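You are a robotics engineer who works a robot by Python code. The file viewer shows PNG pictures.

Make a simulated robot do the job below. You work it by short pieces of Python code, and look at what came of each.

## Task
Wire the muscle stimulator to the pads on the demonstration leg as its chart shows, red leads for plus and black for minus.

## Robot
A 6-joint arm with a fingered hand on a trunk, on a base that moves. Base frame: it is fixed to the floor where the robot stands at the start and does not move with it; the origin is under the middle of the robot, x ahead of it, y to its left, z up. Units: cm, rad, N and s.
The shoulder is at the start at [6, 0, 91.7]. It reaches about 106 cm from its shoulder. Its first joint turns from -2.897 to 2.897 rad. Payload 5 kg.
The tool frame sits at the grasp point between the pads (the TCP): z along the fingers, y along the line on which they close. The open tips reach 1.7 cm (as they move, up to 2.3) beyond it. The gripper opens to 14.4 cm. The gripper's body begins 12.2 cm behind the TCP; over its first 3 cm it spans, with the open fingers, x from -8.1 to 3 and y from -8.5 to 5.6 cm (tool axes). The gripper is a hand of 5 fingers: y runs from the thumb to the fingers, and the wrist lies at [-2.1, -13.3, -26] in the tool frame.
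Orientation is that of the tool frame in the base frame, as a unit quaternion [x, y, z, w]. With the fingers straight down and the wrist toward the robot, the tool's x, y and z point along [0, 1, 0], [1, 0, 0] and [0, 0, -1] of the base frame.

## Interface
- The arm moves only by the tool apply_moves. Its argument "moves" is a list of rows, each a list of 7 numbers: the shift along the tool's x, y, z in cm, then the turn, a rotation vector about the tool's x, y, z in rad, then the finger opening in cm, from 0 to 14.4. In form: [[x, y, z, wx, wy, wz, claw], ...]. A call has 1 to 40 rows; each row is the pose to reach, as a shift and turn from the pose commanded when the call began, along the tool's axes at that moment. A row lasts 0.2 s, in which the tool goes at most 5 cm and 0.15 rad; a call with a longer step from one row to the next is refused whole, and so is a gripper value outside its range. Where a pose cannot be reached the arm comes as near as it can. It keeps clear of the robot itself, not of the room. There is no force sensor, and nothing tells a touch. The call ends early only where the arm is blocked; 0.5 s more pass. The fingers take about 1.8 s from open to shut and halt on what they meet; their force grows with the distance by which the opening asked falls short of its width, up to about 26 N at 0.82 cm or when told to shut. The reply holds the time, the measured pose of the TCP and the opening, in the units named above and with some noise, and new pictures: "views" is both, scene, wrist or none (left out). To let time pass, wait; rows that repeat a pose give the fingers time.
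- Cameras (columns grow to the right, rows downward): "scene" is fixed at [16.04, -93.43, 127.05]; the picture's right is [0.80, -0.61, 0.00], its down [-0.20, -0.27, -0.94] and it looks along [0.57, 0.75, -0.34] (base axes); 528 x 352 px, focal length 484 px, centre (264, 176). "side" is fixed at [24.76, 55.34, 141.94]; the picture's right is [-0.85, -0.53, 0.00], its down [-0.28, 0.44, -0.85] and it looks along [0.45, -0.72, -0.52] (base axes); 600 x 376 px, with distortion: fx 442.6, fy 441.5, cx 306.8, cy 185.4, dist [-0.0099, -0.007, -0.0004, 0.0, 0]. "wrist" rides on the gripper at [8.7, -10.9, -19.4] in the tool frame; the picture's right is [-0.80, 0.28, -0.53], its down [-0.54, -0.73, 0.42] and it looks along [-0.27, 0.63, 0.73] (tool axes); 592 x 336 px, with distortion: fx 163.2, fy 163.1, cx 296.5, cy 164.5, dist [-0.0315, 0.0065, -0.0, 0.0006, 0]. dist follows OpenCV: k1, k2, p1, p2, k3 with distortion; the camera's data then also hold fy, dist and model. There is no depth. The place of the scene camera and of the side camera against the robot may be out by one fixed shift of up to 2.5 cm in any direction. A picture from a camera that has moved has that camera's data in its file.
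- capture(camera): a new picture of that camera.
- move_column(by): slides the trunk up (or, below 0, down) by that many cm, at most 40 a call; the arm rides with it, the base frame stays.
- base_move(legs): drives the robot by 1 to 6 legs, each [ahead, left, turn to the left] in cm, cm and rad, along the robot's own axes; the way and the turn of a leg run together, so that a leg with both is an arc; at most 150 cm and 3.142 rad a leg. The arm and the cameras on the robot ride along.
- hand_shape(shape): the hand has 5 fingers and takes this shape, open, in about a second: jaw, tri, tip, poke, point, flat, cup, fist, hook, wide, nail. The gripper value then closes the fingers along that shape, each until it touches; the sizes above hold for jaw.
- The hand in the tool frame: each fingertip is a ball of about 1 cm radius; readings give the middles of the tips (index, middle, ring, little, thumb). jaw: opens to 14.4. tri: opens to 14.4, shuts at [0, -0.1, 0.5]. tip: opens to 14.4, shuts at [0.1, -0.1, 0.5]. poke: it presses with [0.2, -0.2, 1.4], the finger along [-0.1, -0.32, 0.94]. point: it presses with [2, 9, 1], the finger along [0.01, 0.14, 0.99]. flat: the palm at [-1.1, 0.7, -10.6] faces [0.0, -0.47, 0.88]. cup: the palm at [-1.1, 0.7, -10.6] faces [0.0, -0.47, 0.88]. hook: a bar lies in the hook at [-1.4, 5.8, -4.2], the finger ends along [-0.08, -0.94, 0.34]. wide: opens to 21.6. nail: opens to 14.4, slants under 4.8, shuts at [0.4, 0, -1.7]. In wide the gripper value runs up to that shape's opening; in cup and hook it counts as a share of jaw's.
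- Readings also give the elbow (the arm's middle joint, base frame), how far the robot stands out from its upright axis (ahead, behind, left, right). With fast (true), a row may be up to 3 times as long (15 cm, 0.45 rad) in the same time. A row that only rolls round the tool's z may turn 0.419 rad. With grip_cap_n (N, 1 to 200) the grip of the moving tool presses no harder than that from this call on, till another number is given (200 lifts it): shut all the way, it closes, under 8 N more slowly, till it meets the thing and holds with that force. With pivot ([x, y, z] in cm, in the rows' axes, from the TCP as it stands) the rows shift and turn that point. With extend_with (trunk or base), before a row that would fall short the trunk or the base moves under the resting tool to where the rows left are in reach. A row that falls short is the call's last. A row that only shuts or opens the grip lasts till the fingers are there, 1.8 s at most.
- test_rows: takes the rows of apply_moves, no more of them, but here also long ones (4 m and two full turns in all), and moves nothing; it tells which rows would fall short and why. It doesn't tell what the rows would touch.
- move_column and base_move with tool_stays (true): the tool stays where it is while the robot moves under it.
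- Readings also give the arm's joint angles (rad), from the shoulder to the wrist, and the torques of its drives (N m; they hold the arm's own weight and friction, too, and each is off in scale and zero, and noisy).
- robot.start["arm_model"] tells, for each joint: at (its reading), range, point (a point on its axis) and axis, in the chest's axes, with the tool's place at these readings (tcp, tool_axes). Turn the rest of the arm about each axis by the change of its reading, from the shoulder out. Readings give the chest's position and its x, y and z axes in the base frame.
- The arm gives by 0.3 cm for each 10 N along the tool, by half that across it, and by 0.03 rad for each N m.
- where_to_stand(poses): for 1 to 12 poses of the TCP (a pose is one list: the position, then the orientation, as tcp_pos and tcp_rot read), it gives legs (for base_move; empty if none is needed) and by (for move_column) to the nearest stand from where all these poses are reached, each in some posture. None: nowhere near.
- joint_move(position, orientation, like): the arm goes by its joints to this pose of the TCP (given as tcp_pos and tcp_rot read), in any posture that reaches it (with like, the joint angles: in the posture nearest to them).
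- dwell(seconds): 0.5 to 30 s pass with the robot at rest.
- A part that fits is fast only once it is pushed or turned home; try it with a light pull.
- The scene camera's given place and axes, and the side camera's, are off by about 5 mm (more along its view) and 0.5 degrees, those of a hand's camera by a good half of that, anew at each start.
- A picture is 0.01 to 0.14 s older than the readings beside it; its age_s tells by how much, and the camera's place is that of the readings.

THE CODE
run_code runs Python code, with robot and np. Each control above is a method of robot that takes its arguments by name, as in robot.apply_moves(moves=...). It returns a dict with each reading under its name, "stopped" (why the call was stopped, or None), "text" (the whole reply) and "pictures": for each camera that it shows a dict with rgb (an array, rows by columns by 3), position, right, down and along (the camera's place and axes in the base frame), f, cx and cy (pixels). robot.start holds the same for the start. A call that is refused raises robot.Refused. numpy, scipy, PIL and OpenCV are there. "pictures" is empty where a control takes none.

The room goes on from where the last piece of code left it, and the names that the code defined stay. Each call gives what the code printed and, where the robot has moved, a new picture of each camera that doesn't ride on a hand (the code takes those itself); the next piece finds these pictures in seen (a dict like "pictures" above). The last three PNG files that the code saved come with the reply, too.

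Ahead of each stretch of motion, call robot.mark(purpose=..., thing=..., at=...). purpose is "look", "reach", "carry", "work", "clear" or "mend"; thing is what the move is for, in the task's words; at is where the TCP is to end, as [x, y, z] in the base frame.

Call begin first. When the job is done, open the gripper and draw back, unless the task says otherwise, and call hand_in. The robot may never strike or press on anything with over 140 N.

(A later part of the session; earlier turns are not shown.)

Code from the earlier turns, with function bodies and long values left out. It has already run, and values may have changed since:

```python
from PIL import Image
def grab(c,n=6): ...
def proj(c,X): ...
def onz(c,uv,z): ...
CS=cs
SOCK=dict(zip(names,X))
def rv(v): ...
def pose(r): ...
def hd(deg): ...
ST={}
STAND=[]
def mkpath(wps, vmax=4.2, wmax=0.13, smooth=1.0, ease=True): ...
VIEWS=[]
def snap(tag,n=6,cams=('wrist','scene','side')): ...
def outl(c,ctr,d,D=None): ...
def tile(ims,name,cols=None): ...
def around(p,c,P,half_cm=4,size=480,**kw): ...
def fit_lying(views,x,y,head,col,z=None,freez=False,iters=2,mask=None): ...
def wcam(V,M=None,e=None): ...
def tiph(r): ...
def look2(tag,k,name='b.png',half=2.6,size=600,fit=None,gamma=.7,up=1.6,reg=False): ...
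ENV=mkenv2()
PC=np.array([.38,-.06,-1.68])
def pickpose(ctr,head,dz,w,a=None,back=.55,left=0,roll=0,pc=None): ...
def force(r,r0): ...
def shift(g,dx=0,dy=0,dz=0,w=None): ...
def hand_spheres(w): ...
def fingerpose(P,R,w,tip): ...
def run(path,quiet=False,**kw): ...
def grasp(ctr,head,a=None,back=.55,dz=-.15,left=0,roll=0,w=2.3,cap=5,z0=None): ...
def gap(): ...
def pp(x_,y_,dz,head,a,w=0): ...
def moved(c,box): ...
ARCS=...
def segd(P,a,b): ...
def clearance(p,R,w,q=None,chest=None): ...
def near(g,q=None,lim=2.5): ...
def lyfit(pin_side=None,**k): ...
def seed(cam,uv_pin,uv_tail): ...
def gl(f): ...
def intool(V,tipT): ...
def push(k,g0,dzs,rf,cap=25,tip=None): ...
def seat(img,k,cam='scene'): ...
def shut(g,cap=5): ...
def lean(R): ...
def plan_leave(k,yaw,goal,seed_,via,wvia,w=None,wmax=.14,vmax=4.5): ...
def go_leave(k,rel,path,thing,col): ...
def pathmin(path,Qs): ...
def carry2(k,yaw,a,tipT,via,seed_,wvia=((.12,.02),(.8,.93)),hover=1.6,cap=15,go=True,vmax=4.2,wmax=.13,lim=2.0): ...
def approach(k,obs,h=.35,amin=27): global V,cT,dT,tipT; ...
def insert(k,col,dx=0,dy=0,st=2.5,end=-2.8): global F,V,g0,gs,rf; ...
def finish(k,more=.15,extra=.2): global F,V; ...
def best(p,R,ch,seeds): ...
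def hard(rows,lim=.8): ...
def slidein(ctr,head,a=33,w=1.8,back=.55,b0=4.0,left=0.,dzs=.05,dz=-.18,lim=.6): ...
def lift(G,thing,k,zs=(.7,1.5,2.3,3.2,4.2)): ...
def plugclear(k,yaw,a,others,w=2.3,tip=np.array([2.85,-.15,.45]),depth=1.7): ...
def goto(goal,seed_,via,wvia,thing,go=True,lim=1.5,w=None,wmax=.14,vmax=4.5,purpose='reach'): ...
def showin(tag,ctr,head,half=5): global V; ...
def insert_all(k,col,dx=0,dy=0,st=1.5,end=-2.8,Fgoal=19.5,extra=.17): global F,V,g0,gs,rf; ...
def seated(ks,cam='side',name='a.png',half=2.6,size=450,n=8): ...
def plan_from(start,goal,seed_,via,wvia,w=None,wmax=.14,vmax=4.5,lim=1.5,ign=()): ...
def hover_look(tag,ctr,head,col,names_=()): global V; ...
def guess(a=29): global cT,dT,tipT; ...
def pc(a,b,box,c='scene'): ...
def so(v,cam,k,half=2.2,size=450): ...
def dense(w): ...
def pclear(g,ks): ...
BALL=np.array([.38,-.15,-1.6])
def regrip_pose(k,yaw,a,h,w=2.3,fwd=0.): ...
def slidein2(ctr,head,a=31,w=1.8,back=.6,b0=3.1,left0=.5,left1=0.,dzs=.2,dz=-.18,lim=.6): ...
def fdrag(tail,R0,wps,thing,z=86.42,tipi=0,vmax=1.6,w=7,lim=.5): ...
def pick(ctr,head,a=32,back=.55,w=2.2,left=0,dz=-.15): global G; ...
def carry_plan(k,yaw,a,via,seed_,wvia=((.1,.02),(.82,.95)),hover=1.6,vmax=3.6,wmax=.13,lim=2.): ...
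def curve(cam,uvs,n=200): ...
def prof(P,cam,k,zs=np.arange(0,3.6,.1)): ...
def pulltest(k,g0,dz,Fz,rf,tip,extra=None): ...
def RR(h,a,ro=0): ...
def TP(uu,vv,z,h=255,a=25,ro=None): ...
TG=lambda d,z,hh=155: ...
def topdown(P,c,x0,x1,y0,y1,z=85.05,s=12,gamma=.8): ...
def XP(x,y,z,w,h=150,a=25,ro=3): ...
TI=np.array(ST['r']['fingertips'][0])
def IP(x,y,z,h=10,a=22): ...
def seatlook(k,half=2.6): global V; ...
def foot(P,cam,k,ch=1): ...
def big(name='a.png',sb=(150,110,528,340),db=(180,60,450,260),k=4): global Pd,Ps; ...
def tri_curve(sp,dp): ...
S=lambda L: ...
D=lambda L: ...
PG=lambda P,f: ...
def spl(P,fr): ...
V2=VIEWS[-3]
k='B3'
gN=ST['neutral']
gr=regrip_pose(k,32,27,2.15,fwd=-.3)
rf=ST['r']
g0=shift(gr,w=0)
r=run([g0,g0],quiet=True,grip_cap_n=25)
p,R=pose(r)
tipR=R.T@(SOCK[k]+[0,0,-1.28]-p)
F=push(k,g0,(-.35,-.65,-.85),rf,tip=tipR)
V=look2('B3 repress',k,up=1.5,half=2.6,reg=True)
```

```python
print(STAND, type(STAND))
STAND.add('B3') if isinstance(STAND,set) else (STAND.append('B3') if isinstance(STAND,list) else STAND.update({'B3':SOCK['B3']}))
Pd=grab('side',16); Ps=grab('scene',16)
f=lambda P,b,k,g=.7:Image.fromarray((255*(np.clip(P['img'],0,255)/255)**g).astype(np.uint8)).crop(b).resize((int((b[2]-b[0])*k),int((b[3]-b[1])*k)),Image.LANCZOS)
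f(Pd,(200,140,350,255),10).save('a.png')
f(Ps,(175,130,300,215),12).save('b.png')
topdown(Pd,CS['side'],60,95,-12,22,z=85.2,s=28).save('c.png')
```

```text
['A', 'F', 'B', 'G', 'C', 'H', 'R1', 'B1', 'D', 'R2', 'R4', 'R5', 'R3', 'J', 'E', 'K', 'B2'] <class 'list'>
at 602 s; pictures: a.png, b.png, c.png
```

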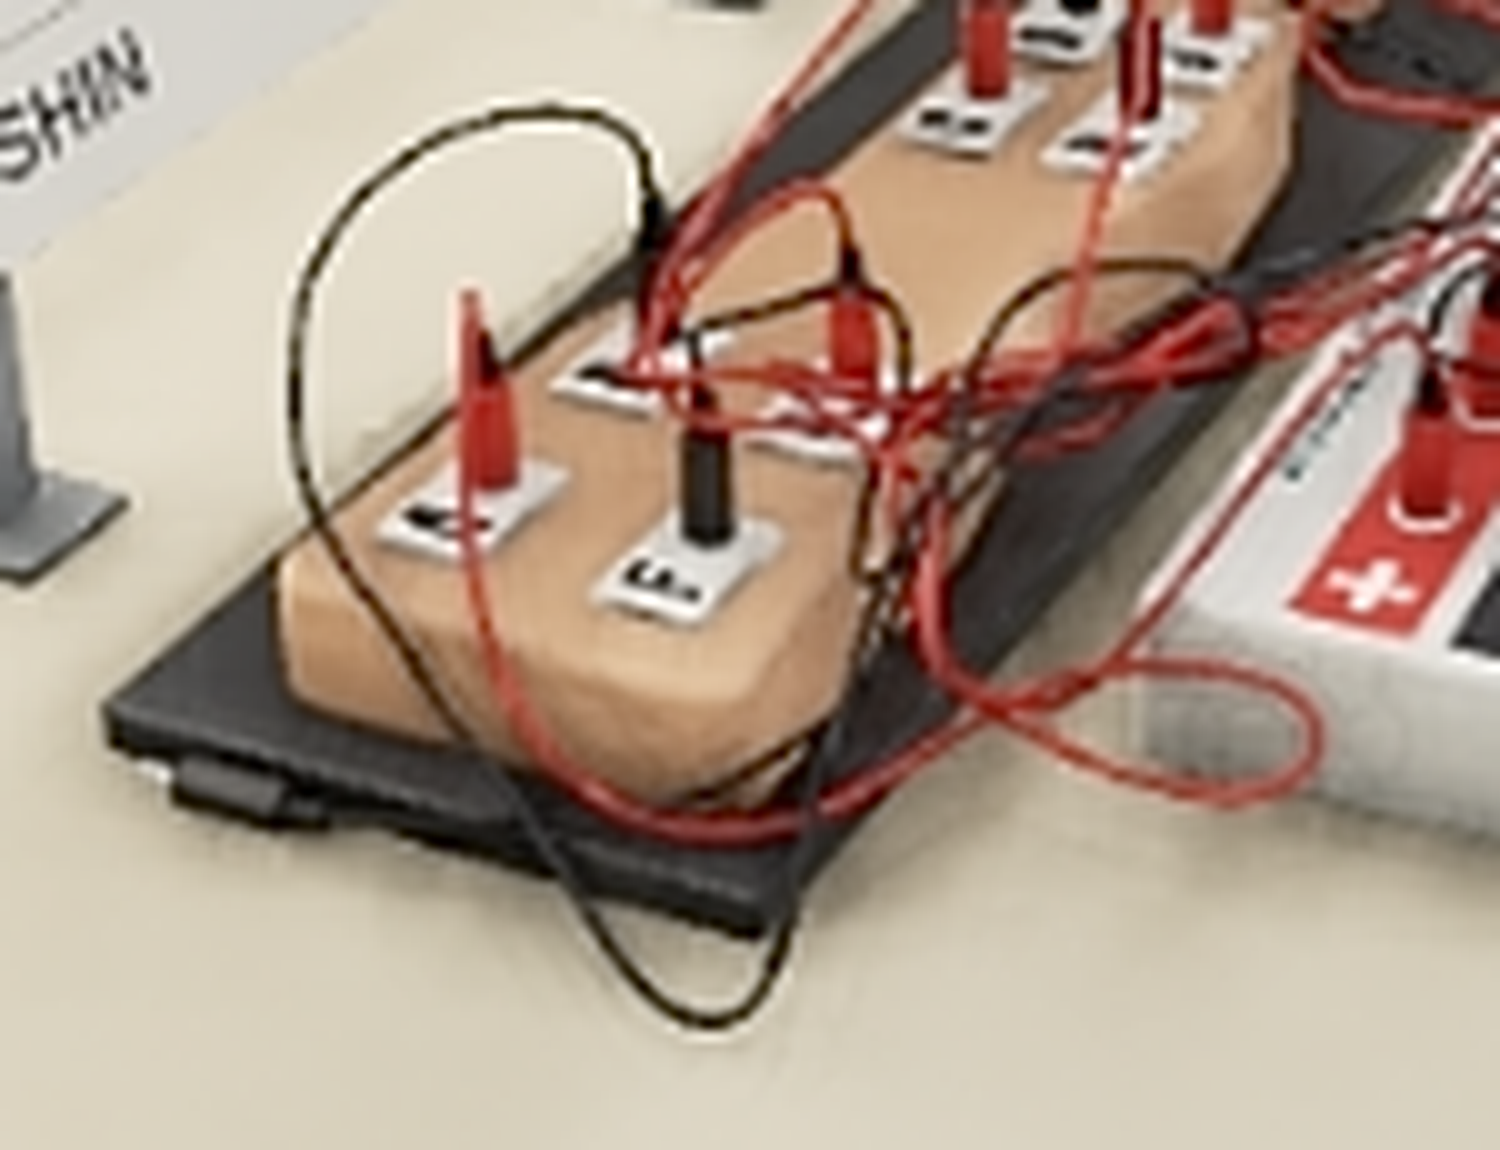

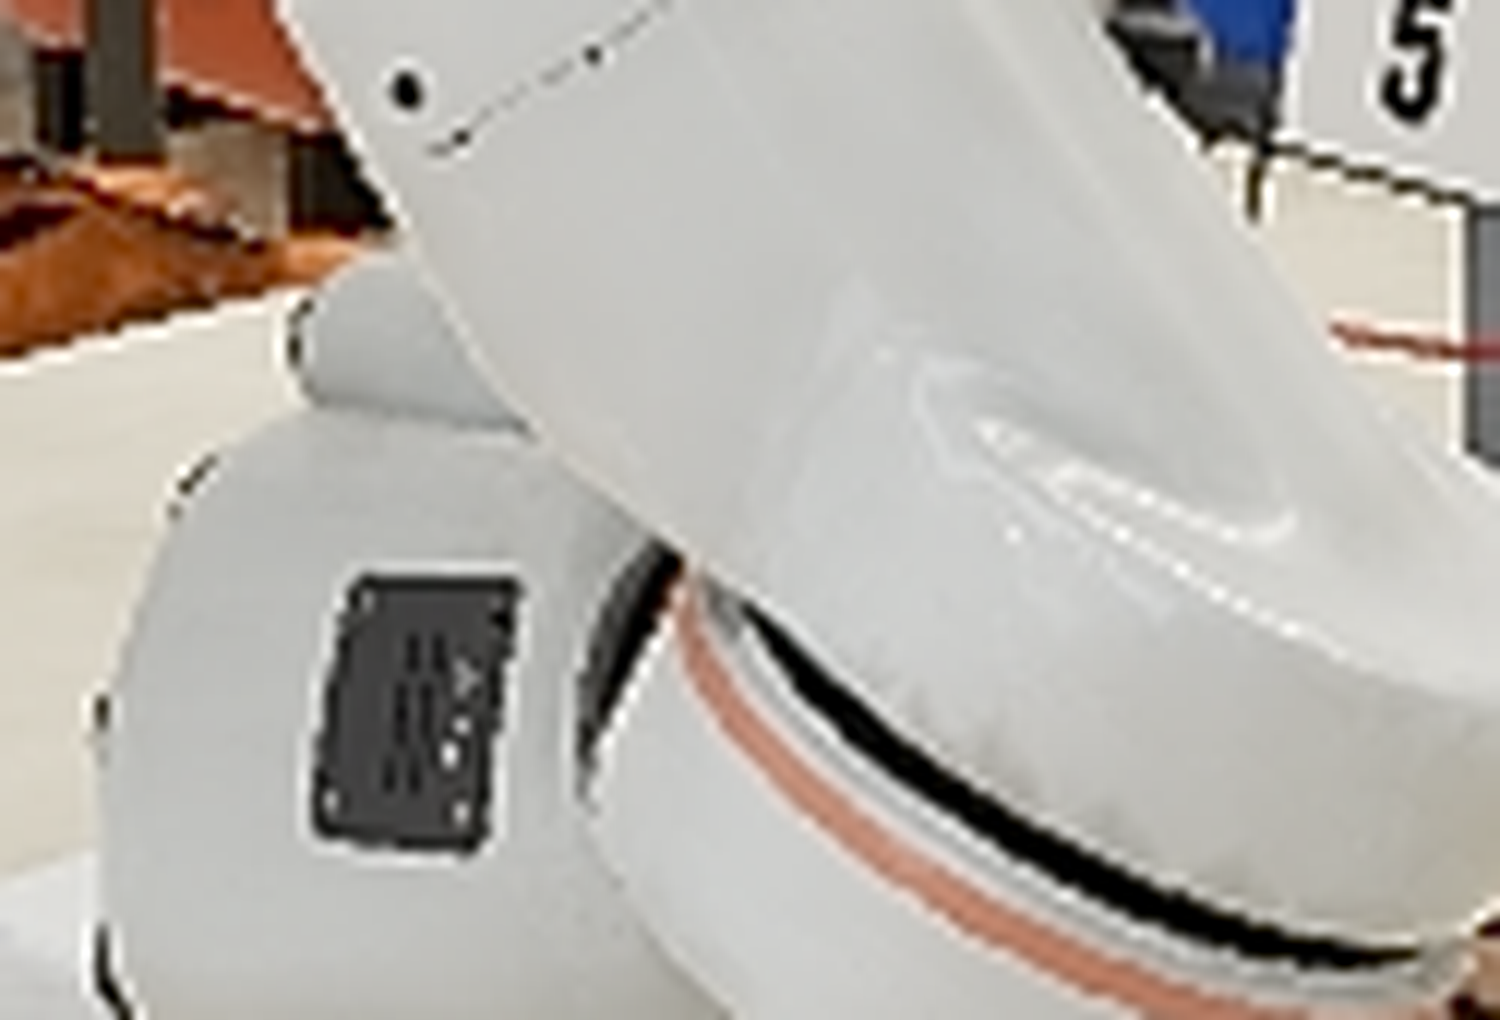

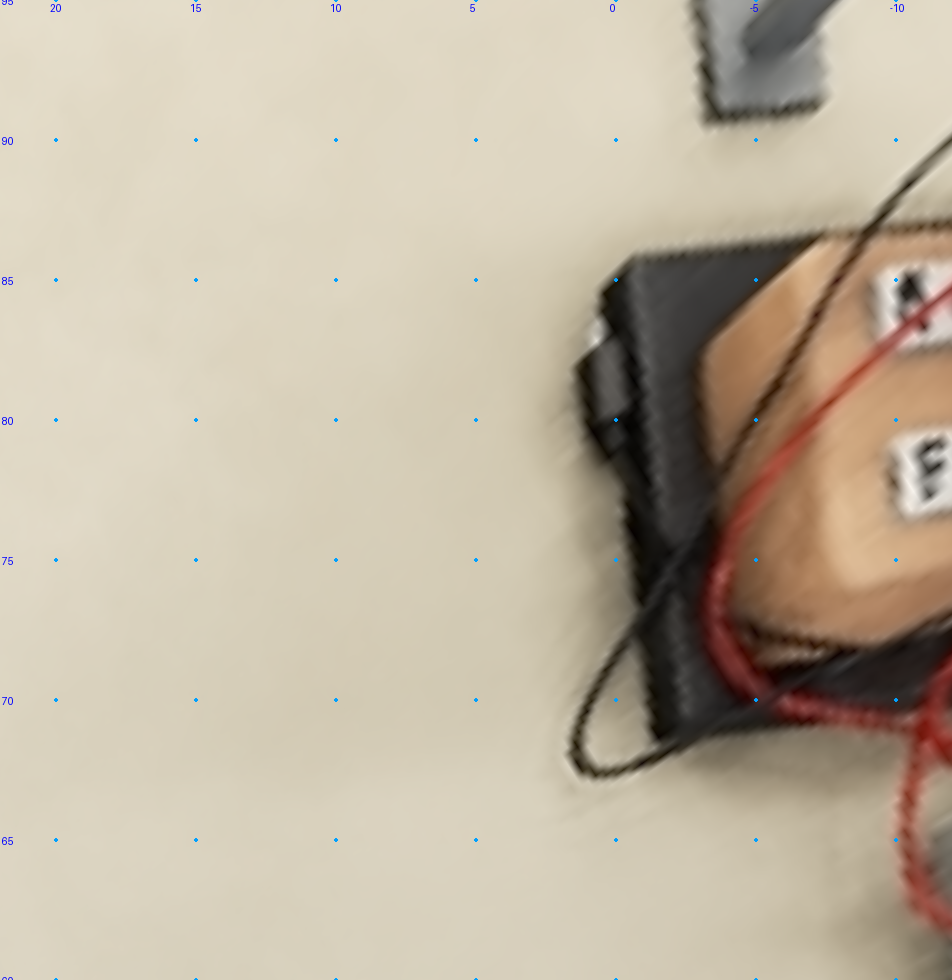

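```python
print(TI,PC,BALL)
for w_ in (0,2.3,4.5,7):
    S_,r_=hand_spheres(w_); print(w_); print(np.c_[S_,r_].round(2))
```

```text
[0.02 4.44 0.42] [ 0.38 -0.06 -1.68] [ 0.38 -0.15 -1.6 ]
0
[[  0.4    1.    -1.55   1.  ]
 [  0.5    3.2   -3.2    1.05]
 [  0.7    4.2   -4.4    1.  ]
 [  0.9    5.    -5.6    1.1 ]
 [  0.9    4.4   -8.     1.1 ]
 [  0.8    3.   -10.     1.3 ]
 [  0.3   -1.1   -1.75   1.05]
 [  0.3   -2.8   -2.6    1.1 ]
 [  0.3   -4.5   -3.4    1.35]
 [  0.3   -5.2   -6.     1.3 ]
 [  0.3   -5.6   -8.     1.7 ]
 [  0.3   -5.3  -10.5    2.4 ]
 [  0.3   -5.5  -13.     3.  ]
 [ -5.6   -0.5   -6.6    1.1 ]
 [ -6.8    2.4   -6.8    1.15]
 [ -3.8   -0.2   -5.4    1.1 ]
 [ -5.     3.9   -5.6    1.15]
 [ -4.4    1.8   -5.4    1.  ]
 [ -1.5    0.5   -4.6    1.1 ]
 [ -2.6    5.    -5.     1.1 ]
 [ -2.     3.    -4.6    1.  ]
 [ -6.     2.   -10.     1.8 ]
 [ -5.5   -1.   -13.     2.7 ]
 [ -1.    -1.   -13.     3.5 ]
 [ -2.1   -6.   -16.5    4.5 ]
 [ -2.1  -10.   -21.5    5.  ]
 [ -2.1  -13.3  -26.     6.  ]
 [  8.6  -11.2  -19.9    1.6 ]
 [  6.   -11.5  -20.3    0.8 ]]
2.3
[[  0.4    2.15  -1.55   1.  ]
 [  0.5    4.24  -3.2    1.05]
 [  0.7    5.    -4.4    1.  ]
 [  0.9    5.69  -5.6    1.1 ]
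 [  0.9    4.4   -8.     1.1 ]
 [  0.8    3.   -10.     1.3 ]
 [  0.3   -2.25  -1.75   1.05]
 [  0.3   -3.84  -2.6    1.1 ]
 [  0.3   -5.42  -3.4    1.35]
 [  0.3   -5.66  -6.     1.3 ]
 [  0.3   -5.6   -8.     1.7 ]
 [  0.3   -5.3  -10.5    2.4 ]
 [  0.3   -5.5  -13.     3.  ]
 [ -5.6   -0.5   -6.6    1.1 ]
 [ -6.8    2.4   -6.8    1.15]
 [ -3.8   -0.2   -5.4    1.1 ]
 [ -5.     3.9   -5.6    1.15]
 [ -4.4    1.8   -5.4    1.  ]
 [ -1.5    0.5   -4.6    1.1 ]
 [ -2.6    5.    -5.     1.1 ]
 [ -2.     3.    -4.6    1.  ]
 [ -6.     2.   -10.     1.8 ]
 [ -5.5   -1.   -13.     2.7 ]
 [ -1.    -1.   -13.     3.5 ]
 [ -2.1   -6.   -16.5    4.5 ]
 [ -2.1  -10.   -21.5    5.  ]
 [ -2.1  -13.3  -26.     6.  ]
 [  8.6  -11.2  -19.9    1.6 ]
 [  6.   -11.5  -20.3    0.8 ]]
4.5
[[  0.07   3.21   0.16   1.  ]
 [  0.17   4.09  -1.78   1.05]
 [  0.28   4.26  -3.23   1.  ]
 [  0.4    4.59  -4.77   1.1 ]
 [  0.65   3.87  -7.5    1.1 ]
 [  0.8    3.   -10.     1.3 ]
 [  0.05  -3.27   0.04   1.05]
 [  0.05  -4.    -1.27   1.1 ]
 [  0.05  -4.45  -2.48   1.35]
 [  0.05  -4.82  -5.     1.3 ]
 [  0.05  -5.14  -7.42   1.7 ]
 [  0.3   -5.3  -10.5    2.4 ]
 [  0.3   -5.5  -13.     3.  ]
 [ -5.6   -0.5   -6.6    1.1 ]
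 [ -6.8    2.4   -6.8    1.15]
 [ -3.8   -0.2   -5.4    1.1 ]
 [ -5.     3.9   -5.6    1.15]
 [ -4.4    1.8   -5.4    1.  ]
 [ -1.5    0.5   -4.6    1.1 ]
 [ -2.6    5.    -5.     1.1 ]
 [ -2.     3.    -4.6    1.  ]
 [ -6.     2.   -10.     1.8 ]
 [ -5.5   -1.   -13.     2.7 ]
 [ -1.    -1.   -13.     3.5 ]
 [ -2.1   -6.   -16.5    4.5 ]
 [ -2.1  -10.   -21.5    5.  ]
 [ -2.1  -13.3  -26.     6.  ]
 [  8.6  -11.2  -19.9    1.6 ]
 [  6.   -11.5  -20.3    0.8 ]]
7
[[  0.     4.6    0.5    1.  ]
 [  0.1    5.    -1.5    1.05]
 [  0.2    4.88  -3.     1.  ]
 [  0.3    4.95  -4.6    1.1 ]
 [  0.6    4.08  -7.4    1.1 ]
 [  0.8    3.   -10.     1.3 ]
 [  0.    -4.65   0.4    1.05]
 [  0.    -5.12  -1.     1.1 ]
 [  0.    -5.2   -2.3    1.35]
 [  0.    -5.25  -4.8    1.3 ]
 [  0.    -5.3   -7.3    1.7 ]
 [  0.3   -5.3  -10.5    2.4 ]
 [  0.3   -5.5  -13.     3.  ]
 [ -5.6   -0.5   -6.6    1.1 ]
 [ -6.8    2.4   -6.8    1.15]
 [ -3.8   -0.2   -5.4    1.1 ]
 [ -5.     3.9   -5.6    1.15]
 [ -4.4    1.8   -5.4    1.  ]
 [ -1.5    0.5   -4.6    1.1 ]
 [ -2.6    5.    -5.     1.1 ]
 [ -2.     3.    -4.6    1.  ]
 [ -6.     2.   -10.     1.8 ]
 [ -5.5   -1.   -13.     2.7 ]
 [ -1.    -1.   -13.     3.5 ]
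 [ -2.1   -6.   -16.5    4.5 ]
 [ -2.1  -10.   -21.5    5.  ]
 [ -2.1  -13.3  -26.     6.  ]
 [  8.6  -11.2  -19.9    1.6 ]
 [  6.   -11.5  -20.3    0.8 ]]
at 602 s; pictures: none, as the robot has not moved
```

```python
for V_ in VIEWS:
    r_=V_['r']
    try:
        h_=tiph(r_)
    except Exception: continue
    if h_.min()<86.7:
        p_,R_=V_['p'],V_['R']; cp,cR,cw_=V_['cmd']; ft=np.array(r_['fingertips'])[[0,4]]
        hc=(ft@cR.T+cp)[:,2]
        print(V_['tag'].ljust(22),r_.get('shape'),'w',r_['opening'],'h',h_.round(2),'cmd',hc.round(2),'tool z',R_[:,2].round(2),'y_z %.2f'%R_[2,1],ft[0],ft[1])
```

```text
land1                  tip w 1.7 h [86.6  86.68] cmd [86.49 86.57] tool z [ 0.55  0.27 -0.79] y_z -0.00 [0.09 1.51 0.48] [-0.01 -1.66  0.31]
slide1                 tip w 2.26 h [86.28 86.48] cmd [86.17 86.34] tool z [ 0.55  0.27 -0.79] y_z -0.01 [0.04 2.13 0.6 ] [ 0.01 -2.29  0.36]
close1                 tip w 0.22 h [86.6  86.57] cmd [86.39 86.36] tool z [ 0.56  0.27 -0.79] y_z -0.00 [0.22 0.77 0.46] [ 0.08 -1.19  0.39]
low1                   tip w 2.31 h [86.35 86.54] cmd [86.18 86.37] tool z [ 0.55  0.27 -0.79] y_z -0.00 [0.19 1.03 0.2 ] [ 0.37 -1.28  0.1 ]
low2                   tip w 2.22 h [86.25 86.34] cmd [85.79 85.87] tool z [ 0.56  0.27 -0.78] y_z -0.00 [0.08 1.77 0.48] [ 0.13 -2.03  0.42]
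close2                 tip w 1.86 h [86.38 86.48] cmd [86.09 86.18] tool z [ 0.56  0.27 -0.79] y_z -0.00 [0.16 1.21 0.35] [ 0.29 -1.49  0.34]
nail2                  nail w 0.43 h [86.49 86.89] cmd [86.08 86.45] tool z [ 0.52  0.16 -0.84] y_z -0.01 [ 0.46  1.19 -1.53] [ 0.53 -1.54 -1.92]
grK                    nail w 0.62 h [86.21 86.23] cmd [86.17 86.2 ] tool z [ 0.5  -0.25 -0.83] y_z 0.00 [ 0.55  1.12 -1.58] [ 0.3  -1.6  -1.78]
rakeKB1                nail w 7.05 h [86.36 86.75] cmd [85.74 86.26] tool z [-0.16 -0.34 -0.92] y_z -0.06 [-0.12  4.1   0.28] [-0.01 -4.62  0.33]
rakeKB2                nail w 7.04 h [86.19 86.83] cmd [85.97 86.68] tool z [-0.17 -0.34 -0.93] y_z -0.06 [0.08 4.55 0.38] [-0.01 -4.62  0.33]
setKB1                 nail w 0.0 h [86.07 86.33] cmd [86.06 86.32] tool z [ 0.  0. -1.] y_z 0.00 [ 0.5   0.58 -1.48] [ 0.26 -1.06 -1.74]
grKB1b                 nail w 1.34 h [86.13 86.41] cmd [85.77 86.06] tool z [ 0.26 -0.46 -0.85] y_z 0.00 [ 0.4   1.59 -1.53] [ 0.34 -1.58 -1.83]
setKB1b                nail w 0.0 h [86.11 86.45] cmd [86.05 86.39] tool z [ 0.25 -0.18 -0.95] y_z -0.00 [ 0.65  0.74 -1.6 ] [ 0.41 -0.89 -1.88]
state                  nail w 0.0 h [86.11 86.45] cmd [86.05 86.39] tool z [ 0.25 -0.18 -0.95] y_z -0.00 [ 0.65  0.74 -1.6 ] [ 0.41 -0.89 -1.88]
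kb1 press              nail w 7.07 h [86.44 86.49] cmd [86.31 86.41] tool z [ 0.09 -0.19 -0.98] y_z 0.01 [-0.07  4.46  0.41] [-0.02 -4.62  0.3 ]
kb1 dragged            nail w 7.11 h [86.48 86.42] cmd [86.19 86.2 ] tool z [ 0.11 -0.18 -0.98] y_z 0.01 [0.12 4.46 0.39] [ 0.02 -4.72  0.4 ]
kb1 shut               nail w 0.65 h [86.31 86.21] cmd [86.3 86.2] tool z [-0.39  0.38 -0.84] y_z -0.00 [ 0.52  1.23 -1.76] [ 0.3  -1.51 -1.78]
RA in                  nail w 1.82 h [86.34 86.4 ] cmd [86.07 86.16] tool z [ 0.54  0.02 -0.84] y_z 0.01 [ 0.4   1.96 -1.56] [ 0.33 -2.07 -1.71]
KD1 in                 nail w 1.88 h [86.23 86.27] cmd [86.1  86.16] tool z [-0.53 -0.11 -0.84] y_z 0.00 [ 0.41  2.02 -1.63] [ 0.38 -2.04 -1.72]
RD1 in                 nail w 1.91 h [86.08 86.24] cmd [86.05 86.2 ] tool z [-0.17 -0.5  -0.85] y_z -0.00 [ 0.36  1.92 -1.6 ] [ 0.34 -2.11 -1.79]
RD1 drawn              nail w 0.04 h [86.4  86.38] cmd [86.46 86.43] tool z [-0.17 -0.5  -0.85] y_z -0.00 [ 0.54  1.05 -1.5 ] [ 0.28 -1.39 -1.63]
RD1 in2                nail w 1.88 h [86.24 86.41] cmd [86.09 86.25] tool z [-0.17 -0.5  -0.85] y_z -0.00 [ 0.4   2.02 -1.59] [ 0.32 -1.98 -1.82]
KE2 in                 nail w 1.87 h [86.21 86.2 ] cmd [86.08 86.06] tool z [-0.49 -0.15 -0.86] y_z -0.00 [ 0.38  1.92 -1.62] [ 0.23 -2.17 -1.69]
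RC1 lifted             nail w 0.91 h [86.17 86.3 ] cmd [86.04 86.17] tool z [ 0.35  0.36 -0.86] y_z 0.00 [ 0.53  1.3  -1.45] [ 0.29 -1.72 -1.75]
RC1 shut               nail w 0.91 h [86.17 86.3 ] cmd [86.04 86.17] tool z [ 0.35  0.36 -0.86] y_z 0.00 [ 0.53  1.3  -1.45] [ 0.29 -1.72 -1.75]
RA2 dragged            nail w 7.07 h [86.52 86.44] cmd [86.38 86.35] tool z [ 0.29  0.11 -0.95] y_z 0.01 [-0.06  4.26  0.27] [ 0.   -4.64  0.32]
RE2 in                 nail w 1.87 h [86.05 86.12] cmd [86.08 86.13] tool z [-0.39  0.3  -0.87] y_z -0.00 [ 0.39  1.89 -1.62] [ 0.34 -2.07 -1.71]
RD2 thumb down         nail w 7.07 h [86.86 86.48] cmd [86.81 86.37] tool z [-0.15 -0.4  -0.9 ] y_z 0.05 [-0.03  4.5   0.37] [-0.11 -4.46  0.3 ]
RD2 sweep1             nail w 7.01 h [86.54 86.38] cmd [86.66 86.43] tool z [-0.25 -0.34 -0.91] y_z 0.04 [-0.03  4.5   0.37] [-0.23 -3.9   0.05]
RD2 sweep2             nail w 7.01 h [86.56 86.46] cmd [86.66 86.47] tool z [-0.25 -0.35 -0.9 ] y_z 0.04 [-0.03  4.5   0.37] [-0.12 -4.05  0.05]
RD2 sweep3             nail w 7.01 h [86.72 86.6 ] cmd [86.62 86.43] tool z [-0.27 -0.33 -0.9 ] y_z 0.04 [-0.03  4.5   0.37] [-0.21 -3.91  0.01]
RD2 lifted             nail w 1.14 h [86.11 86.25] cmd [86.1  86.22] tool z [-0.47  0.21 -0.86] y_z -0.00 [ 0.46  1.5  -1.56] [ 0.39 -1.74 -1.75]
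KC drag1               nail w 7.0 h [86.46 87.06] cmd [86.24 86.91] tool z [-0.02  0.14 -0.99] y_z -0.04 [-0.05  4.55  0.44] [ 0.01 -4.58  0.25]
KC drag2               nail w 7.05 h [86.23 86.68] cmd [85.85 86.38] tool z [-0.04  0.06 -1.  ] y_z -0.04 [0.   4.35 0.32] [-0.01 -4.51  0.26]
KC drag3               nail w 7.05 h [86.29 86.76] cmd [85.93 86.46] tool z [-0.04  0.05 -1.  ] y_z -0.05 [-0.04  4.56  0.23] [-0.11 -4.47  0.17]
KC drag4               nail w 7.05 h [86.18 86.71] cmd [85.88 86.51] tool z [-0.03  0.06 -1.  ] y_z -0.04 [0.04 4.57 0.33] [-0.11 -4.47  0.17]
KC1 in                 nail w 1.91 h [86.26 86.28] cmd [85.96 86.  ] tool z [ 0.44  0.23 -0.87] y_z 0.00 [ 0.41  1.89 -1.63] [ 0.32 -2.1  -1.73]
RE1 behind             nail w 7.07 h [86.09 86.74] cmd [86.11 86.74] tool z [-0.39  0.17 -0.91] y_z -0.05 [-0.02  4.44  0.49] [ 0.02 -4.63  0.34]
RE1 pushed             nail w 7.07 h [86.25 86.93] cmd [86.16 86.79] tool z [-0.39  0.17 -0.91] y_z -0.06 [-0.02  4.44  0.49] [ 0.02 -4.63  0.34]
KB2 pin                nail w 7.07 h [86.28 86.79] cmd [86.06 86.65] tool z [ 0.36  0.11 -0.93] y_z -0.04 [-0.02  4.52  0.33] [ 0.03 -4.67  0.24]
KB2 drag1              nail w 7.08 h [86.26 86.68] cmd [86.02 86.6 ] tool z [ 0.35  0.14 -0.93] y_z -0.04 [0.   4.52 0.39] [-0.02 -4.59  0.27]
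at 602 s; pictures: none, as the robot has not moved
```

```python
Vh=[v_ for v_ in VIEWS if v_['tag'] in('KC2 hover','KC2 up')]
Psc={'img':np.mean([v_['scene']['img'] for v_ in Vh],0)}
from PIL import ImageDraw
def zoomg(P,b,k,g=.75,step=5):
    im=Image.fromarray((255*(np.clip(P['img'],0,255)/255)**g).astype(np.uint8)).crop(b).resize((int((b[2]-b[0])*k),int((b[3]-b[1])*k)),Image.LANCZOS); d=ImageDraw.Draw(im)
    for x in range(-(-b[0]//step)*step,b[2],step): X=(x-b[0]+.5)*k; d.line([X,0,X,8],fill=(0,0,255)); d.text((X+2,8),str(x),fill=(0,0,255))
    for y in range(-(-b[1]//step)*step,b[3],step): Y=(y-b[1]+.5)*k; d.line([0,Y,8,Y],fill=(0,0,255)); d.text((10,Y-5),str(y),fill=(0,0,255))
    return im
zoomg(Psc,(180,125,300,205),13).save('a.png')
zoomg(Pd,(200,140,340,250),11).save('b.png')
```

```text
at 602 s; pictures: a.png, b.png
```

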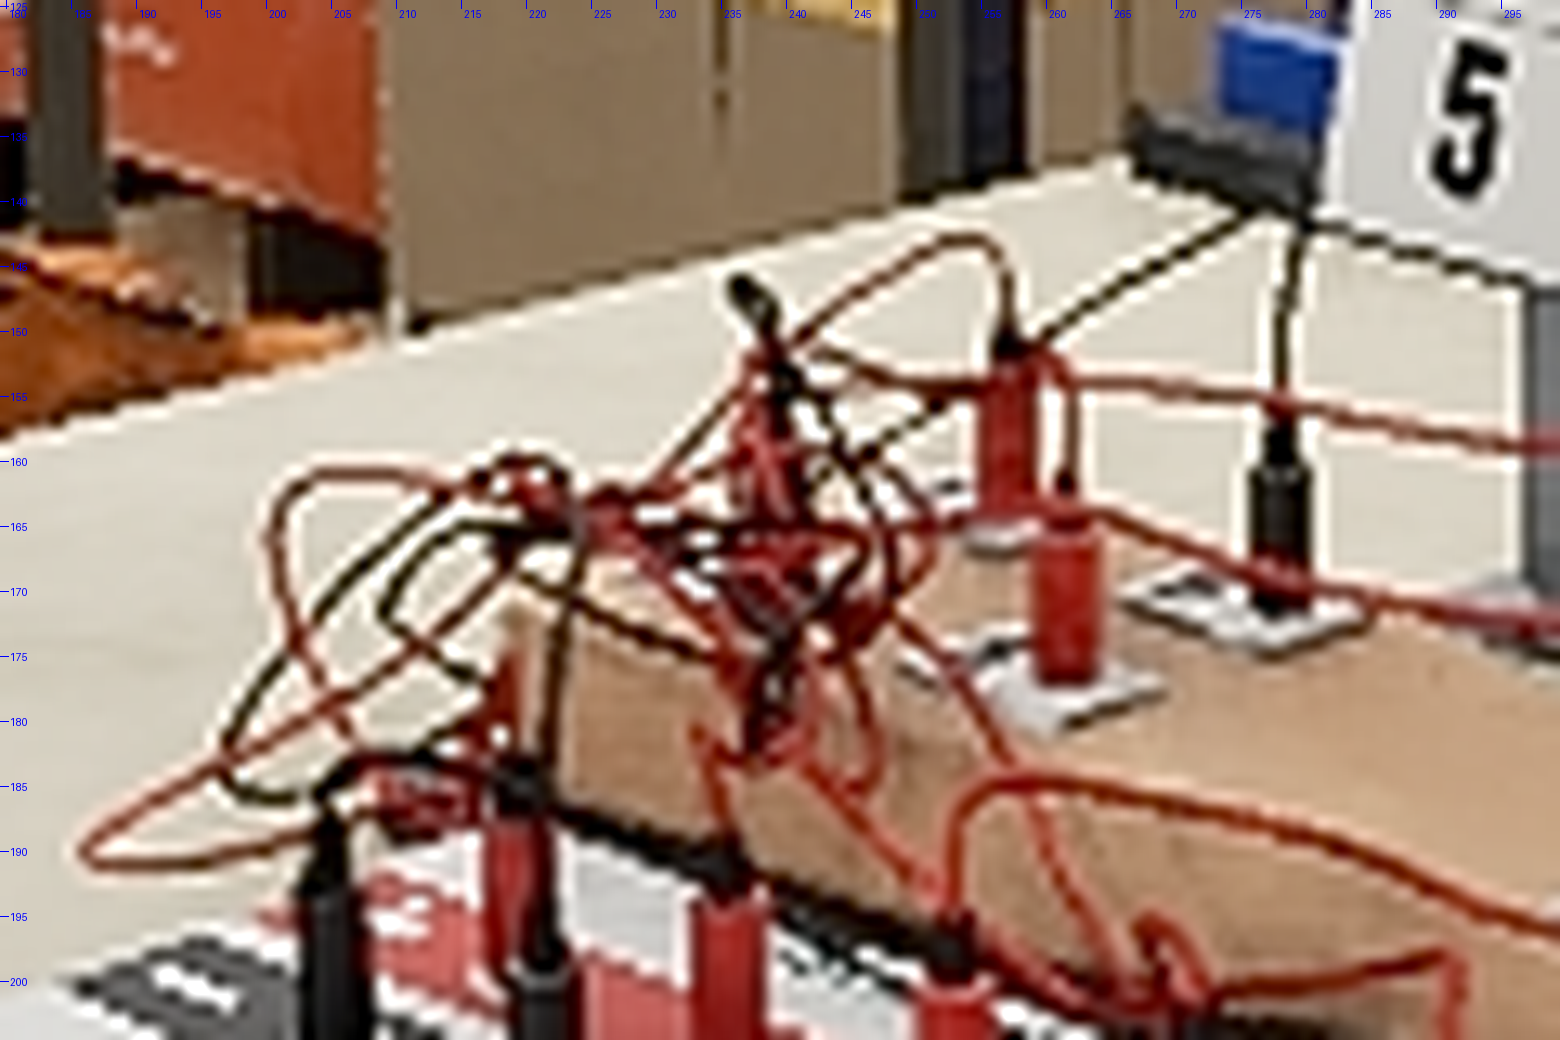

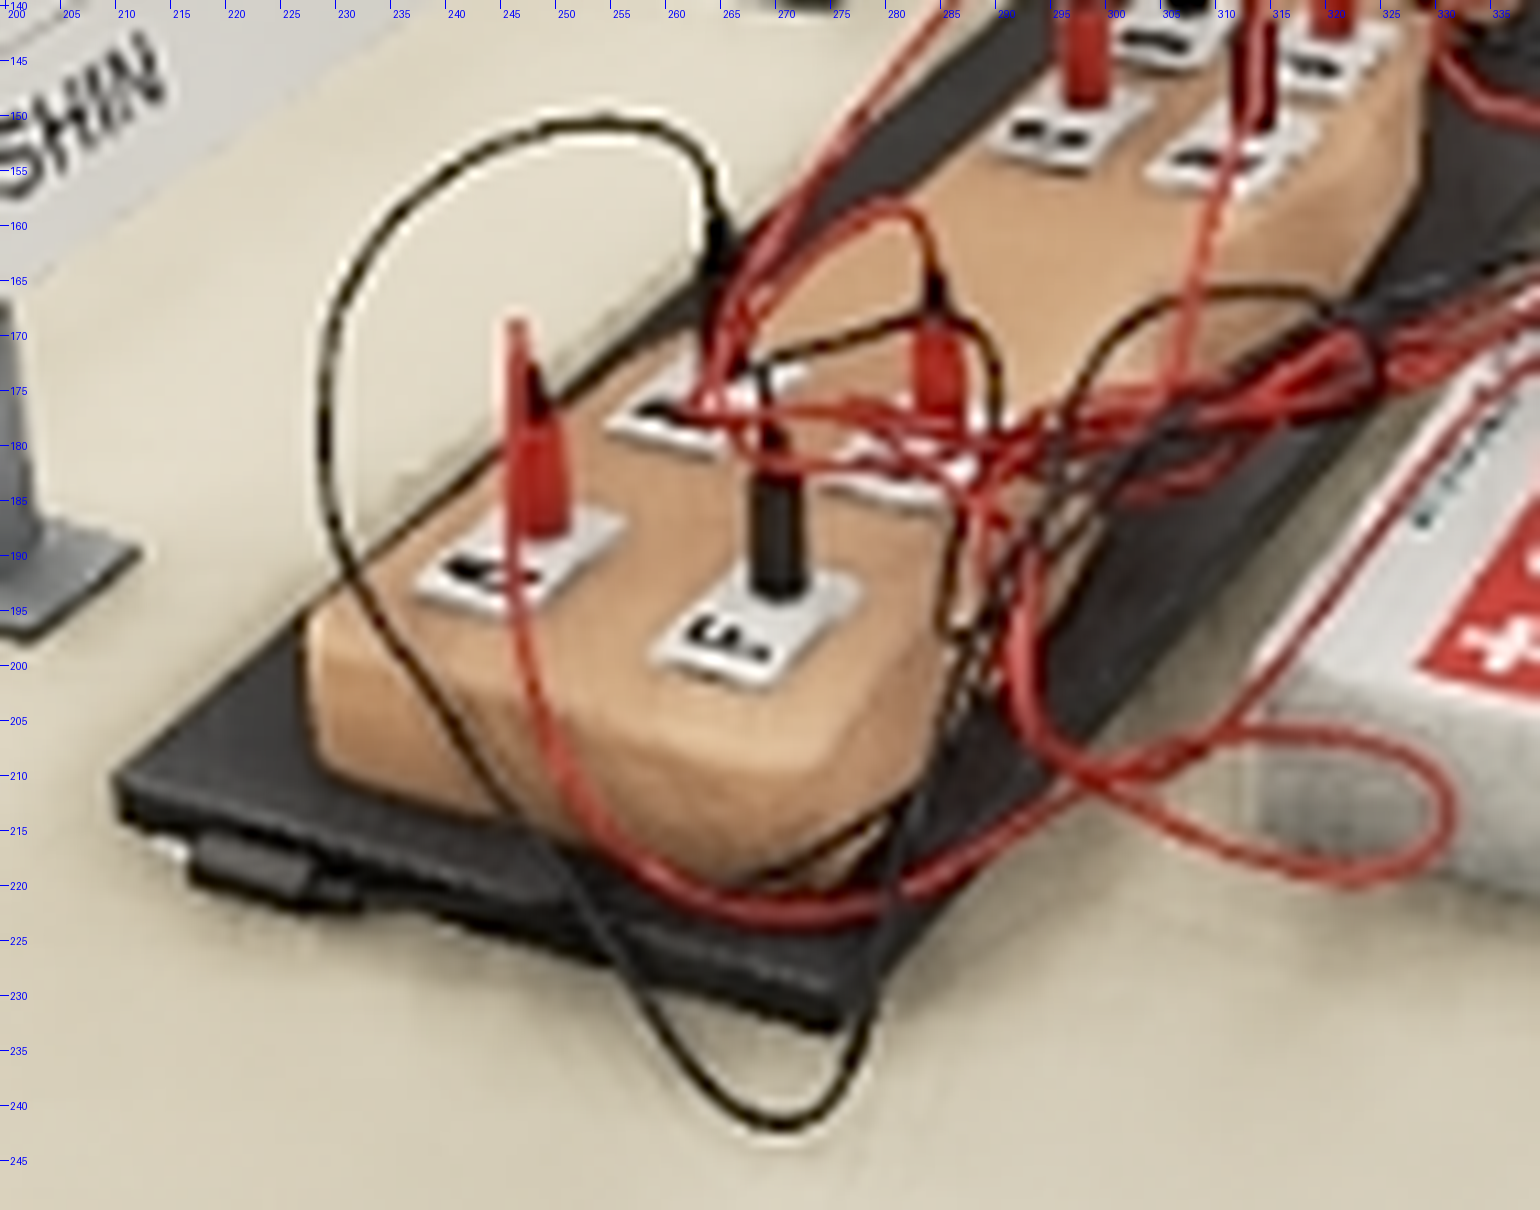

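```python
def tri2(dp,sp,step=4):
    A=curve(None,dp,61); B=curve(None,sp,600); out=[]
    for a_ in A[::step]:
        zs=np.arange(84.9,102,.05); Pz=np.array([onz(CS['side'],a_,z) for z in zs]); uv_=proj(CS['scene'],Pz)
        d_=np.linalg.norm(uv_[:,None]-B[None],axis=2).min(1)
        mins=[i for i in range(1,len(d_)-1) if d_[i]<=d_[i-1] and d_[i]<=d_[i+1] and d_[i]<1]
        print(a_.round(0),[Pz[i].round(1).tolist() for i in mins])
print('B loop')
tri2([(264,156),(256,150.5),(243,153.5),(232,163),(229,178),(231,191),(240,204),(251,219),(260,234),(269,242),(276,238),(280,222),(284,205),(292,190)],[(278,156),(279.5,142),(277,140.5),(260,150),(247,158.5),(232,169),(215,180),(203,186),(198,185),(197,182),(201,175),(208,166),(216,161),(221,160)])
print('A cord')
tri2([(246.5,169),(246,185),(246.5,198),(250,209),(256,218),(266,222.5),(280,221),(292,214),(300,210),(312,206)],[(257,148),(254,143),(249,144),(240,151),(229,162),(218,174),(213,181),(208,186),(200,189.5),(190,191),(186,190)])
for uv_,z in (((210,210),86.06),((277,229.5),86.06),((210.5,214),84.91),((276,233),84.91),((229,209.5),86.06),((248,215),86.06),((265,219),86.06),((228,197),90.2),((272,209),90.2),((250,204),90.2)): print(uv_,onz(CS['side'],np.array(uv_,float),z).round(2))
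print(fit_lying([(Pd,CS['side'])],80.9,.7,9,'k',iters=3))
```

```text
B loop
[264. 156.] [[79.6, -13.2, 94.9], [78.2, -11.3, 96.1]]
[257. 151.] [[80.7, -12.1, 96.3], [80.1, -11.4, 96.7]]
[246. 153.] []
[236. 159.] [[83.7, -8.4, 95.1], [83.1, -7.8, 95.5]]
[231. 170.] [[84.5, -7.1, 92.7], [82.9, -5.4, 94.0]]
[230. 182.] [[81.5, -3.3, 92.4]]
[233. 194.] [[79.7, -1.9, 90.9]]
[241. 205.] [[77.1, -1.2, 89.3]]
[250. 218.] [[74.0, -0.4, 87.6], [72.0, 2.0, 89.9]]
[258. 231.] [[71.3, 0.7, 86.0], [69.7, 2.6, 88.0]]
[266. 239.] [[69.0, 1.2, 85.2], [68.0, 2.4, 86.4]]
[273. 240.] [[67.4, 1.0, 85.6], [67.2, 1.3, 85.9]]
[278. 232.] [[67.7, -1.1, 86.2], [66.8, 0.1, 87.4]]
[281. 217.] [[68.5, -3.6, 87.9], [67.1, -1.7, 89.6]]
[285. 203.] [[69.3, -6.3, 89.7], [67.5, -3.8, 91.8]]
[292. 190.] [[69.3, -9.0, 91.5], [67.6, -6.4, 93.4]]
A cord
[246. 169.] [[78.5, -5.6, 95.5]]
[246. 179.] [[77.3, -3.9, 94.3]]
[246. 188.] [[76.5, -2.7, 93.0]]
[246. 195.] [[75.8, -1.7, 91.9]]
[248. 202.] [[75.0, -1.1, 90.8]]
[250. 209.] [[74.1, -0.6, 89.7]]
[254. 214.] [[73.1, -0.4, 88.9]]
[258. 219.] [[72.0, -0.4, 88.1]]
[264. 222.] [[70.9, -0.9, 87.6]]
[272. 222.] [[69.7, -1.9, 87.4]]
[280. 221.] [[68.4, -3.1, 87.4]]
[287. 217.] [[67.6, -4.5, 87.9]]
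[294. 213.] [[66.8, -5.7, 88.4]]
[298. 211.] [[66.2, -6.6, 88.7]]
[305. 208.] [[65.3, -7.6, 89.0]]
[312. 206.] [[64.2, -8.8, 89.3]]
(210, 210) [84.85  0.28 86.06]
(277, 229.5) [68.33 -1.79 86.06]
(210.5, 214) [84.94  0.21 84.91]
(276, 233) [68.73 -1.92 84.91]
(229, 209.5) [81.45 -2.09 86.06]
(248, 215) [76.61 -2.67 86.06]
(265, 219) [72.63 -3.44 86.06]
(228, 197) [80.44 -1.16 90.2 ]
(272, 209) [69.9 -2.5 90.2]
(250, 204) [74.83 -1.55 90.2 ]
(array([79.937,  0.296, 85.509]), np.float64(20.104990497528068), np.float64(0.5158548426678359))
at 602 s; pictures: none, as the robot has not moved
```

```python
c2,h2=seed(CS['side'],(213.7,216.4),(231.8,220.6)); print(c2,h2)
ctr=np.array([80.87,.74,85.5]); head=8.8
zz=zoomg(Pd,(205,205,245,230),30,.55); d=ImageDraw.Draw(zz)
for L in outl(CS['side'],ctr,hd(head)): d.line([((x-205+.5)*30,(y-205+.5)*30) for x,y in L],fill=(0,255,255))
E0,E1=np.array([84.85,.28]),np.array([68.45,-1.82])
for z in (84.91,86.06): d.line([((x-205+.5)*30,(y-205+.5)*30) for x,y in proj(CS['side'],np.array([[*E0,z],[*E1,z]]))],fill=(255,0,0))
zz.save('a.png')
ARCS['B']=[(79.45,-13.24,94),(80.4,-11.8,96.5),(83.3,-8,95.3),(82.9,-5.4,94),(81.5,-3.3,92.4),(79.7,-1.9,90.9),(77.1,-1.2,89.3),(74,-.4,87.6),(71.3,.7,86),(68,1.6,85.7),(67,0,87),(68,-4,90)]
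ARCS['A']=[(78.8,-6.2,94),(78.5,-5.6,95.5),(76.5,-2.7,93),(75,-1.1,90.8),(73.1,-.4,88.9),(70.9,-.9,87.6),(68.4,-3.1,87.4),(64.2,-8.8,89.3)]
ARCS['F']=[(73.5,-6.9,94),(73,-6.5,96),(70,-8,95.5),(69,-9,92)]
ARCS['B3']=[(59.6,-26.9,93),(60.5,-27.5,95),(65,-30,94),(68,-38,89)]
ARCS['E']=[(83.85,-43.8,94),(84,-45,96),(82,-48.5,95),(76,-47.5,91),(70,-45,87.5)]
Rz=rv([0,0,np.radians(7.3)])
ENV['plate']=(np.array([79.65,-23.4,85.485]),np.array([8.3,22.85,.575]),Rz)
print((np.array([79.65,-23.4,0])+Rz@[8.3,22.85,0]),(np.array([79.65,-23.4,0])+Rz@[-8.3,22.85,0]))
ENV['leg']=(np.array([78.5,-24.2,87.66]),np.array([6.0,22.2,2.7]),Rz)
sP=[-.4,.8,0,1.5,-1.55,.88,2.6]; sM=[-.4,.8,0,1.5,1.55,-.88,-.4]
for hh in (-15,0,10,25):
    for aa in (8,15,22):
        g_=fingerpose([80.4,.3,87.0],RR(hh,aa,3),7,TI); print(hh,aa,best(g_[0],g_[1],ST['chest'],[sP,sM]),near(g_,lim=1.5))
for hh in (-20,0,15,30):
    for yy in (6,7.5):
        g_=pickpose([80,yy,85.5],hh,-.17,2.2,a=31); print('pick',hh,yy,best(g_[0],g_[1],ST['chest'],[sP,sM]),near(g_,lim=1.5))
```

```text
[80.574  0.545] 12.551708633308632
[84.979  0.319  0.   ] [68.514 -1.79   0.   ]
-15 8 [[-0.39, 0.72, 0.0, 1.51, -1.0, 1.5, 2.11], [-0.39, 0.72, 0.0, 1.51, 3.01, -1.5, -0.16]] {'plate': (-0.1, 0), 'leg': (0.3, 1), 'arcA': (1.2, 19), 'arcB': (0.5, 2), 'KA2': (-0.1, 0)}
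-15 15 [[-0.43, 0.68, 0.0, 1.61, -1.05, 1.4, 2.31], [-0.43, 0.68, 0.0, 1.61, 2.88, -1.4, -0.03]] {'plate': (-0.1, 0), 'leg': (0.4, 1), 'arcA': (1.0, 19), 'arcB': (0.5, 2), 'KA2': (-0.1, 0)}
-15 22 [[-0.46, 0.65, 0.0, 1.7, -1.13, 1.32, 2.52], [-0.46, 0.65, 0.0, 1.7, 2.75, -1.32, 0.12]] {'plate': (-0.1, 0), 'leg': (0.4, 1), 'arcA': (0.7, 19), 'arcB': (0.5, 2), 'KA2': (-0.1, 0)}
0 8 [[-0.41, 0.61, 0.0, 1.69, -1.04, 1.28, 2.07], [-0.41, 0.61, 0.0, 1.69, 2.82, -1.28, -0.35]] {'plate': (-0.1, 0), 'leg': (0.2, 1), 'arcA': (0.6, 19), 'arcB': (0.5, 2), 'KA2': (-0.1, 0)}
0 15 [[-0.43, 0.57, 0.0, 1.8, -1.11, 1.17, 2.29], [-0.43, 0.57, 0.0, 1.8, 2.68, -1.17, -0.21]] {'plate': (-0.1, 0), 'leg': (0.2, 1), 'arcA': (0.2, 19), 'arcB': (0.4, 2), 'KA2': (-0.1, 0)}
0 22 [[-0.46, 0.54, 0.0, 1.9, -1.21, 1.09, 2.53], [-0.46, 0.54, 0.0, 1.9, 2.52, -1.09, -0.03]] {'plate': (-0.1, 0), 'leg': (0.2, 1), 'arcA': (-0.2, 19), 'arcB': (0.2, 2), 'KA2': (-0.1, 0)}
10 8 [[-0.41, 0.55, 0.0, 1.81, -1.07, 1.14, 2.04], [-0.41, 0.55, 0.0, 1.81, 2.69, -1.14, -0.48]] {'plate': (-0.1, 0), 'leg': (0.1, 1), 'arcA': (0.2, 16), 'arcB': (0.5, 3), 'KA2': (-0.1, 0)}
10 15 [[-0.42, 0.5, 0.0, 1.91, -1.16, 1.02, 2.28], [-0.42, 0.5, 0.0, 1.91, 2.53, -1.02, -0.32]] {'plate': (-0.1, 0), 'leg': (0.1, 1), 'arcA': (-0.1, 19), 'arcB': (0.3, 2), 'KA2': (-0.1, 0)}
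10 22 [[-0.44, 0.47, 0.0, 2.01, -1.29, 0.93, 2.53], [-0.44, 0.47, 0.0, 2.01, 2.35, -0.93, -0.11]] {'plate': (-0.1, 0), 'leg': (-0.0, 19), 'arcA': (-0.4, 19), 'arcB': (0.1, 2), 'KA2': (-0.1, 0)}
25 8 [[-0.38, 0.45, 0.0, 1.96, -1.14, 0.92, 2.0], [-0.38, 0.45, 0.0, 1.96, 2.49, -0.92, -0.66]] {'plate': (-0.1, 0), 'leg': (0.1, 1), 'arcA': (-0.5, 16), 'arcB': (0.5, 3), 'KA2': (-0.1, 0)}
25 15 [[-0.38, 0.41, 0.0, 2.07, -1.26, 0.79, 2.26], [-0.38, 0.41, 0.0, 2.07, 2.29, -0.79, -0.47]] {'plate': (-0.1, 0), 'leg': (0.0, 16), 'arcA': (-0.2, 16), 'arcB': (0.2, 3), 'KA2': (-0.1, 0)}
25 22 [[-0.38, 0.38, 0.0, 2.16, -1.46, 0.7, 2.57], [-0.38, 0.38, 0.0, 2.16, 2.05, -0.7, -0.21]] {'plate': (-0.1, 0), 'leg': (-0.8, 16), 'arcA': (0.0, 17), 'arcB': (-0.1, 3), 'KA2': (-0.1, 0)}
pick -20 6 [[-0.55, 0.75, 0.0, 1.71, -1.25, 1.38, 2.82], [-0.55, 0.75, 0.0, 1.71, 2.68, -1.38, 0.46]] {'arcA': (1.5, 3), 'arcB': (1.2, 3)}
pick -20 7.5 [[-0.58, 0.76, 0.0, 1.68, -1.24, 1.41, 2.81], [-0.58, 0.76, 0.0, 1.68, 2.7, -1.41, 0.47]] {}
pick 0 6 [[-0.53, 0.62, 0.0, 1.96, -1.44, 1.08, 2.9], [-0.53, 0.62, 0.0, 1.96, 2.29, -1.08, 0.34]] {'plate': (1.2, 19), 'leg': (1.1, 3), 'arcB': (0.3, 3), 'KA2': (0.8, 1)}
pick 0 7.5 [[-0.56, 0.63, 0.0, 1.93, -1.42, 1.1, 2.89], [-0.56, 0.63, 0.0, 1.93, 2.32, -1.1, 0.34]] {}
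pick 15 6 [[-0.48, 0.54, 0.0, 2.11, -1.67, 0.87, 3.0], [-0.48, 0.54, 0.0, 2.11, 1.93, -0.87, 0.32]] {'plate': (0.4, 16), 'leg': (0.5, 3), 'arcA': (0.9, 14), 'arcB': (-0.5, 14), 'KA2': (0.6, 1)}
pick 15 7.5 [[-0.51, 0.55, 0.0, 2.09, -1.64, 0.89, 2.98], [-0.51, 0.55, 0.0, 2.09, 1.97, -0.89, 0.31]] {'plate': (1.4, 19), 'arcB': (0.8, 16)}
pick 30 6 [[-0.39, 0.48, 0.0, 2.23, -2.02, 0.7, 3.16], [-0.39, 0.48, 0.0, 2.23, 1.48, -0.7, 0.37]] {'plate': (-0.5, 16), 'leg': (-0.1, 21), 'arcA': (-0.5, 21), 'arcB': (-0.6, 14), 'KA2': (0.6, 1)}
pick 30 7.5 [[-0.43, 0.49, 0.0, 2.21, -1.98, 0.71, 3.13], [-0.43, 0.49, 0.0, 2.21, 1.53, -0.71, 0.36]] {'plate': (0.3, 16), 'leg': (1.4, 21), 'arcA': (-0.2, 21), 'arcB': (-0.7, 14), 'KA2': (0.6, 19)}
at 602 s; pictures: a.png
```

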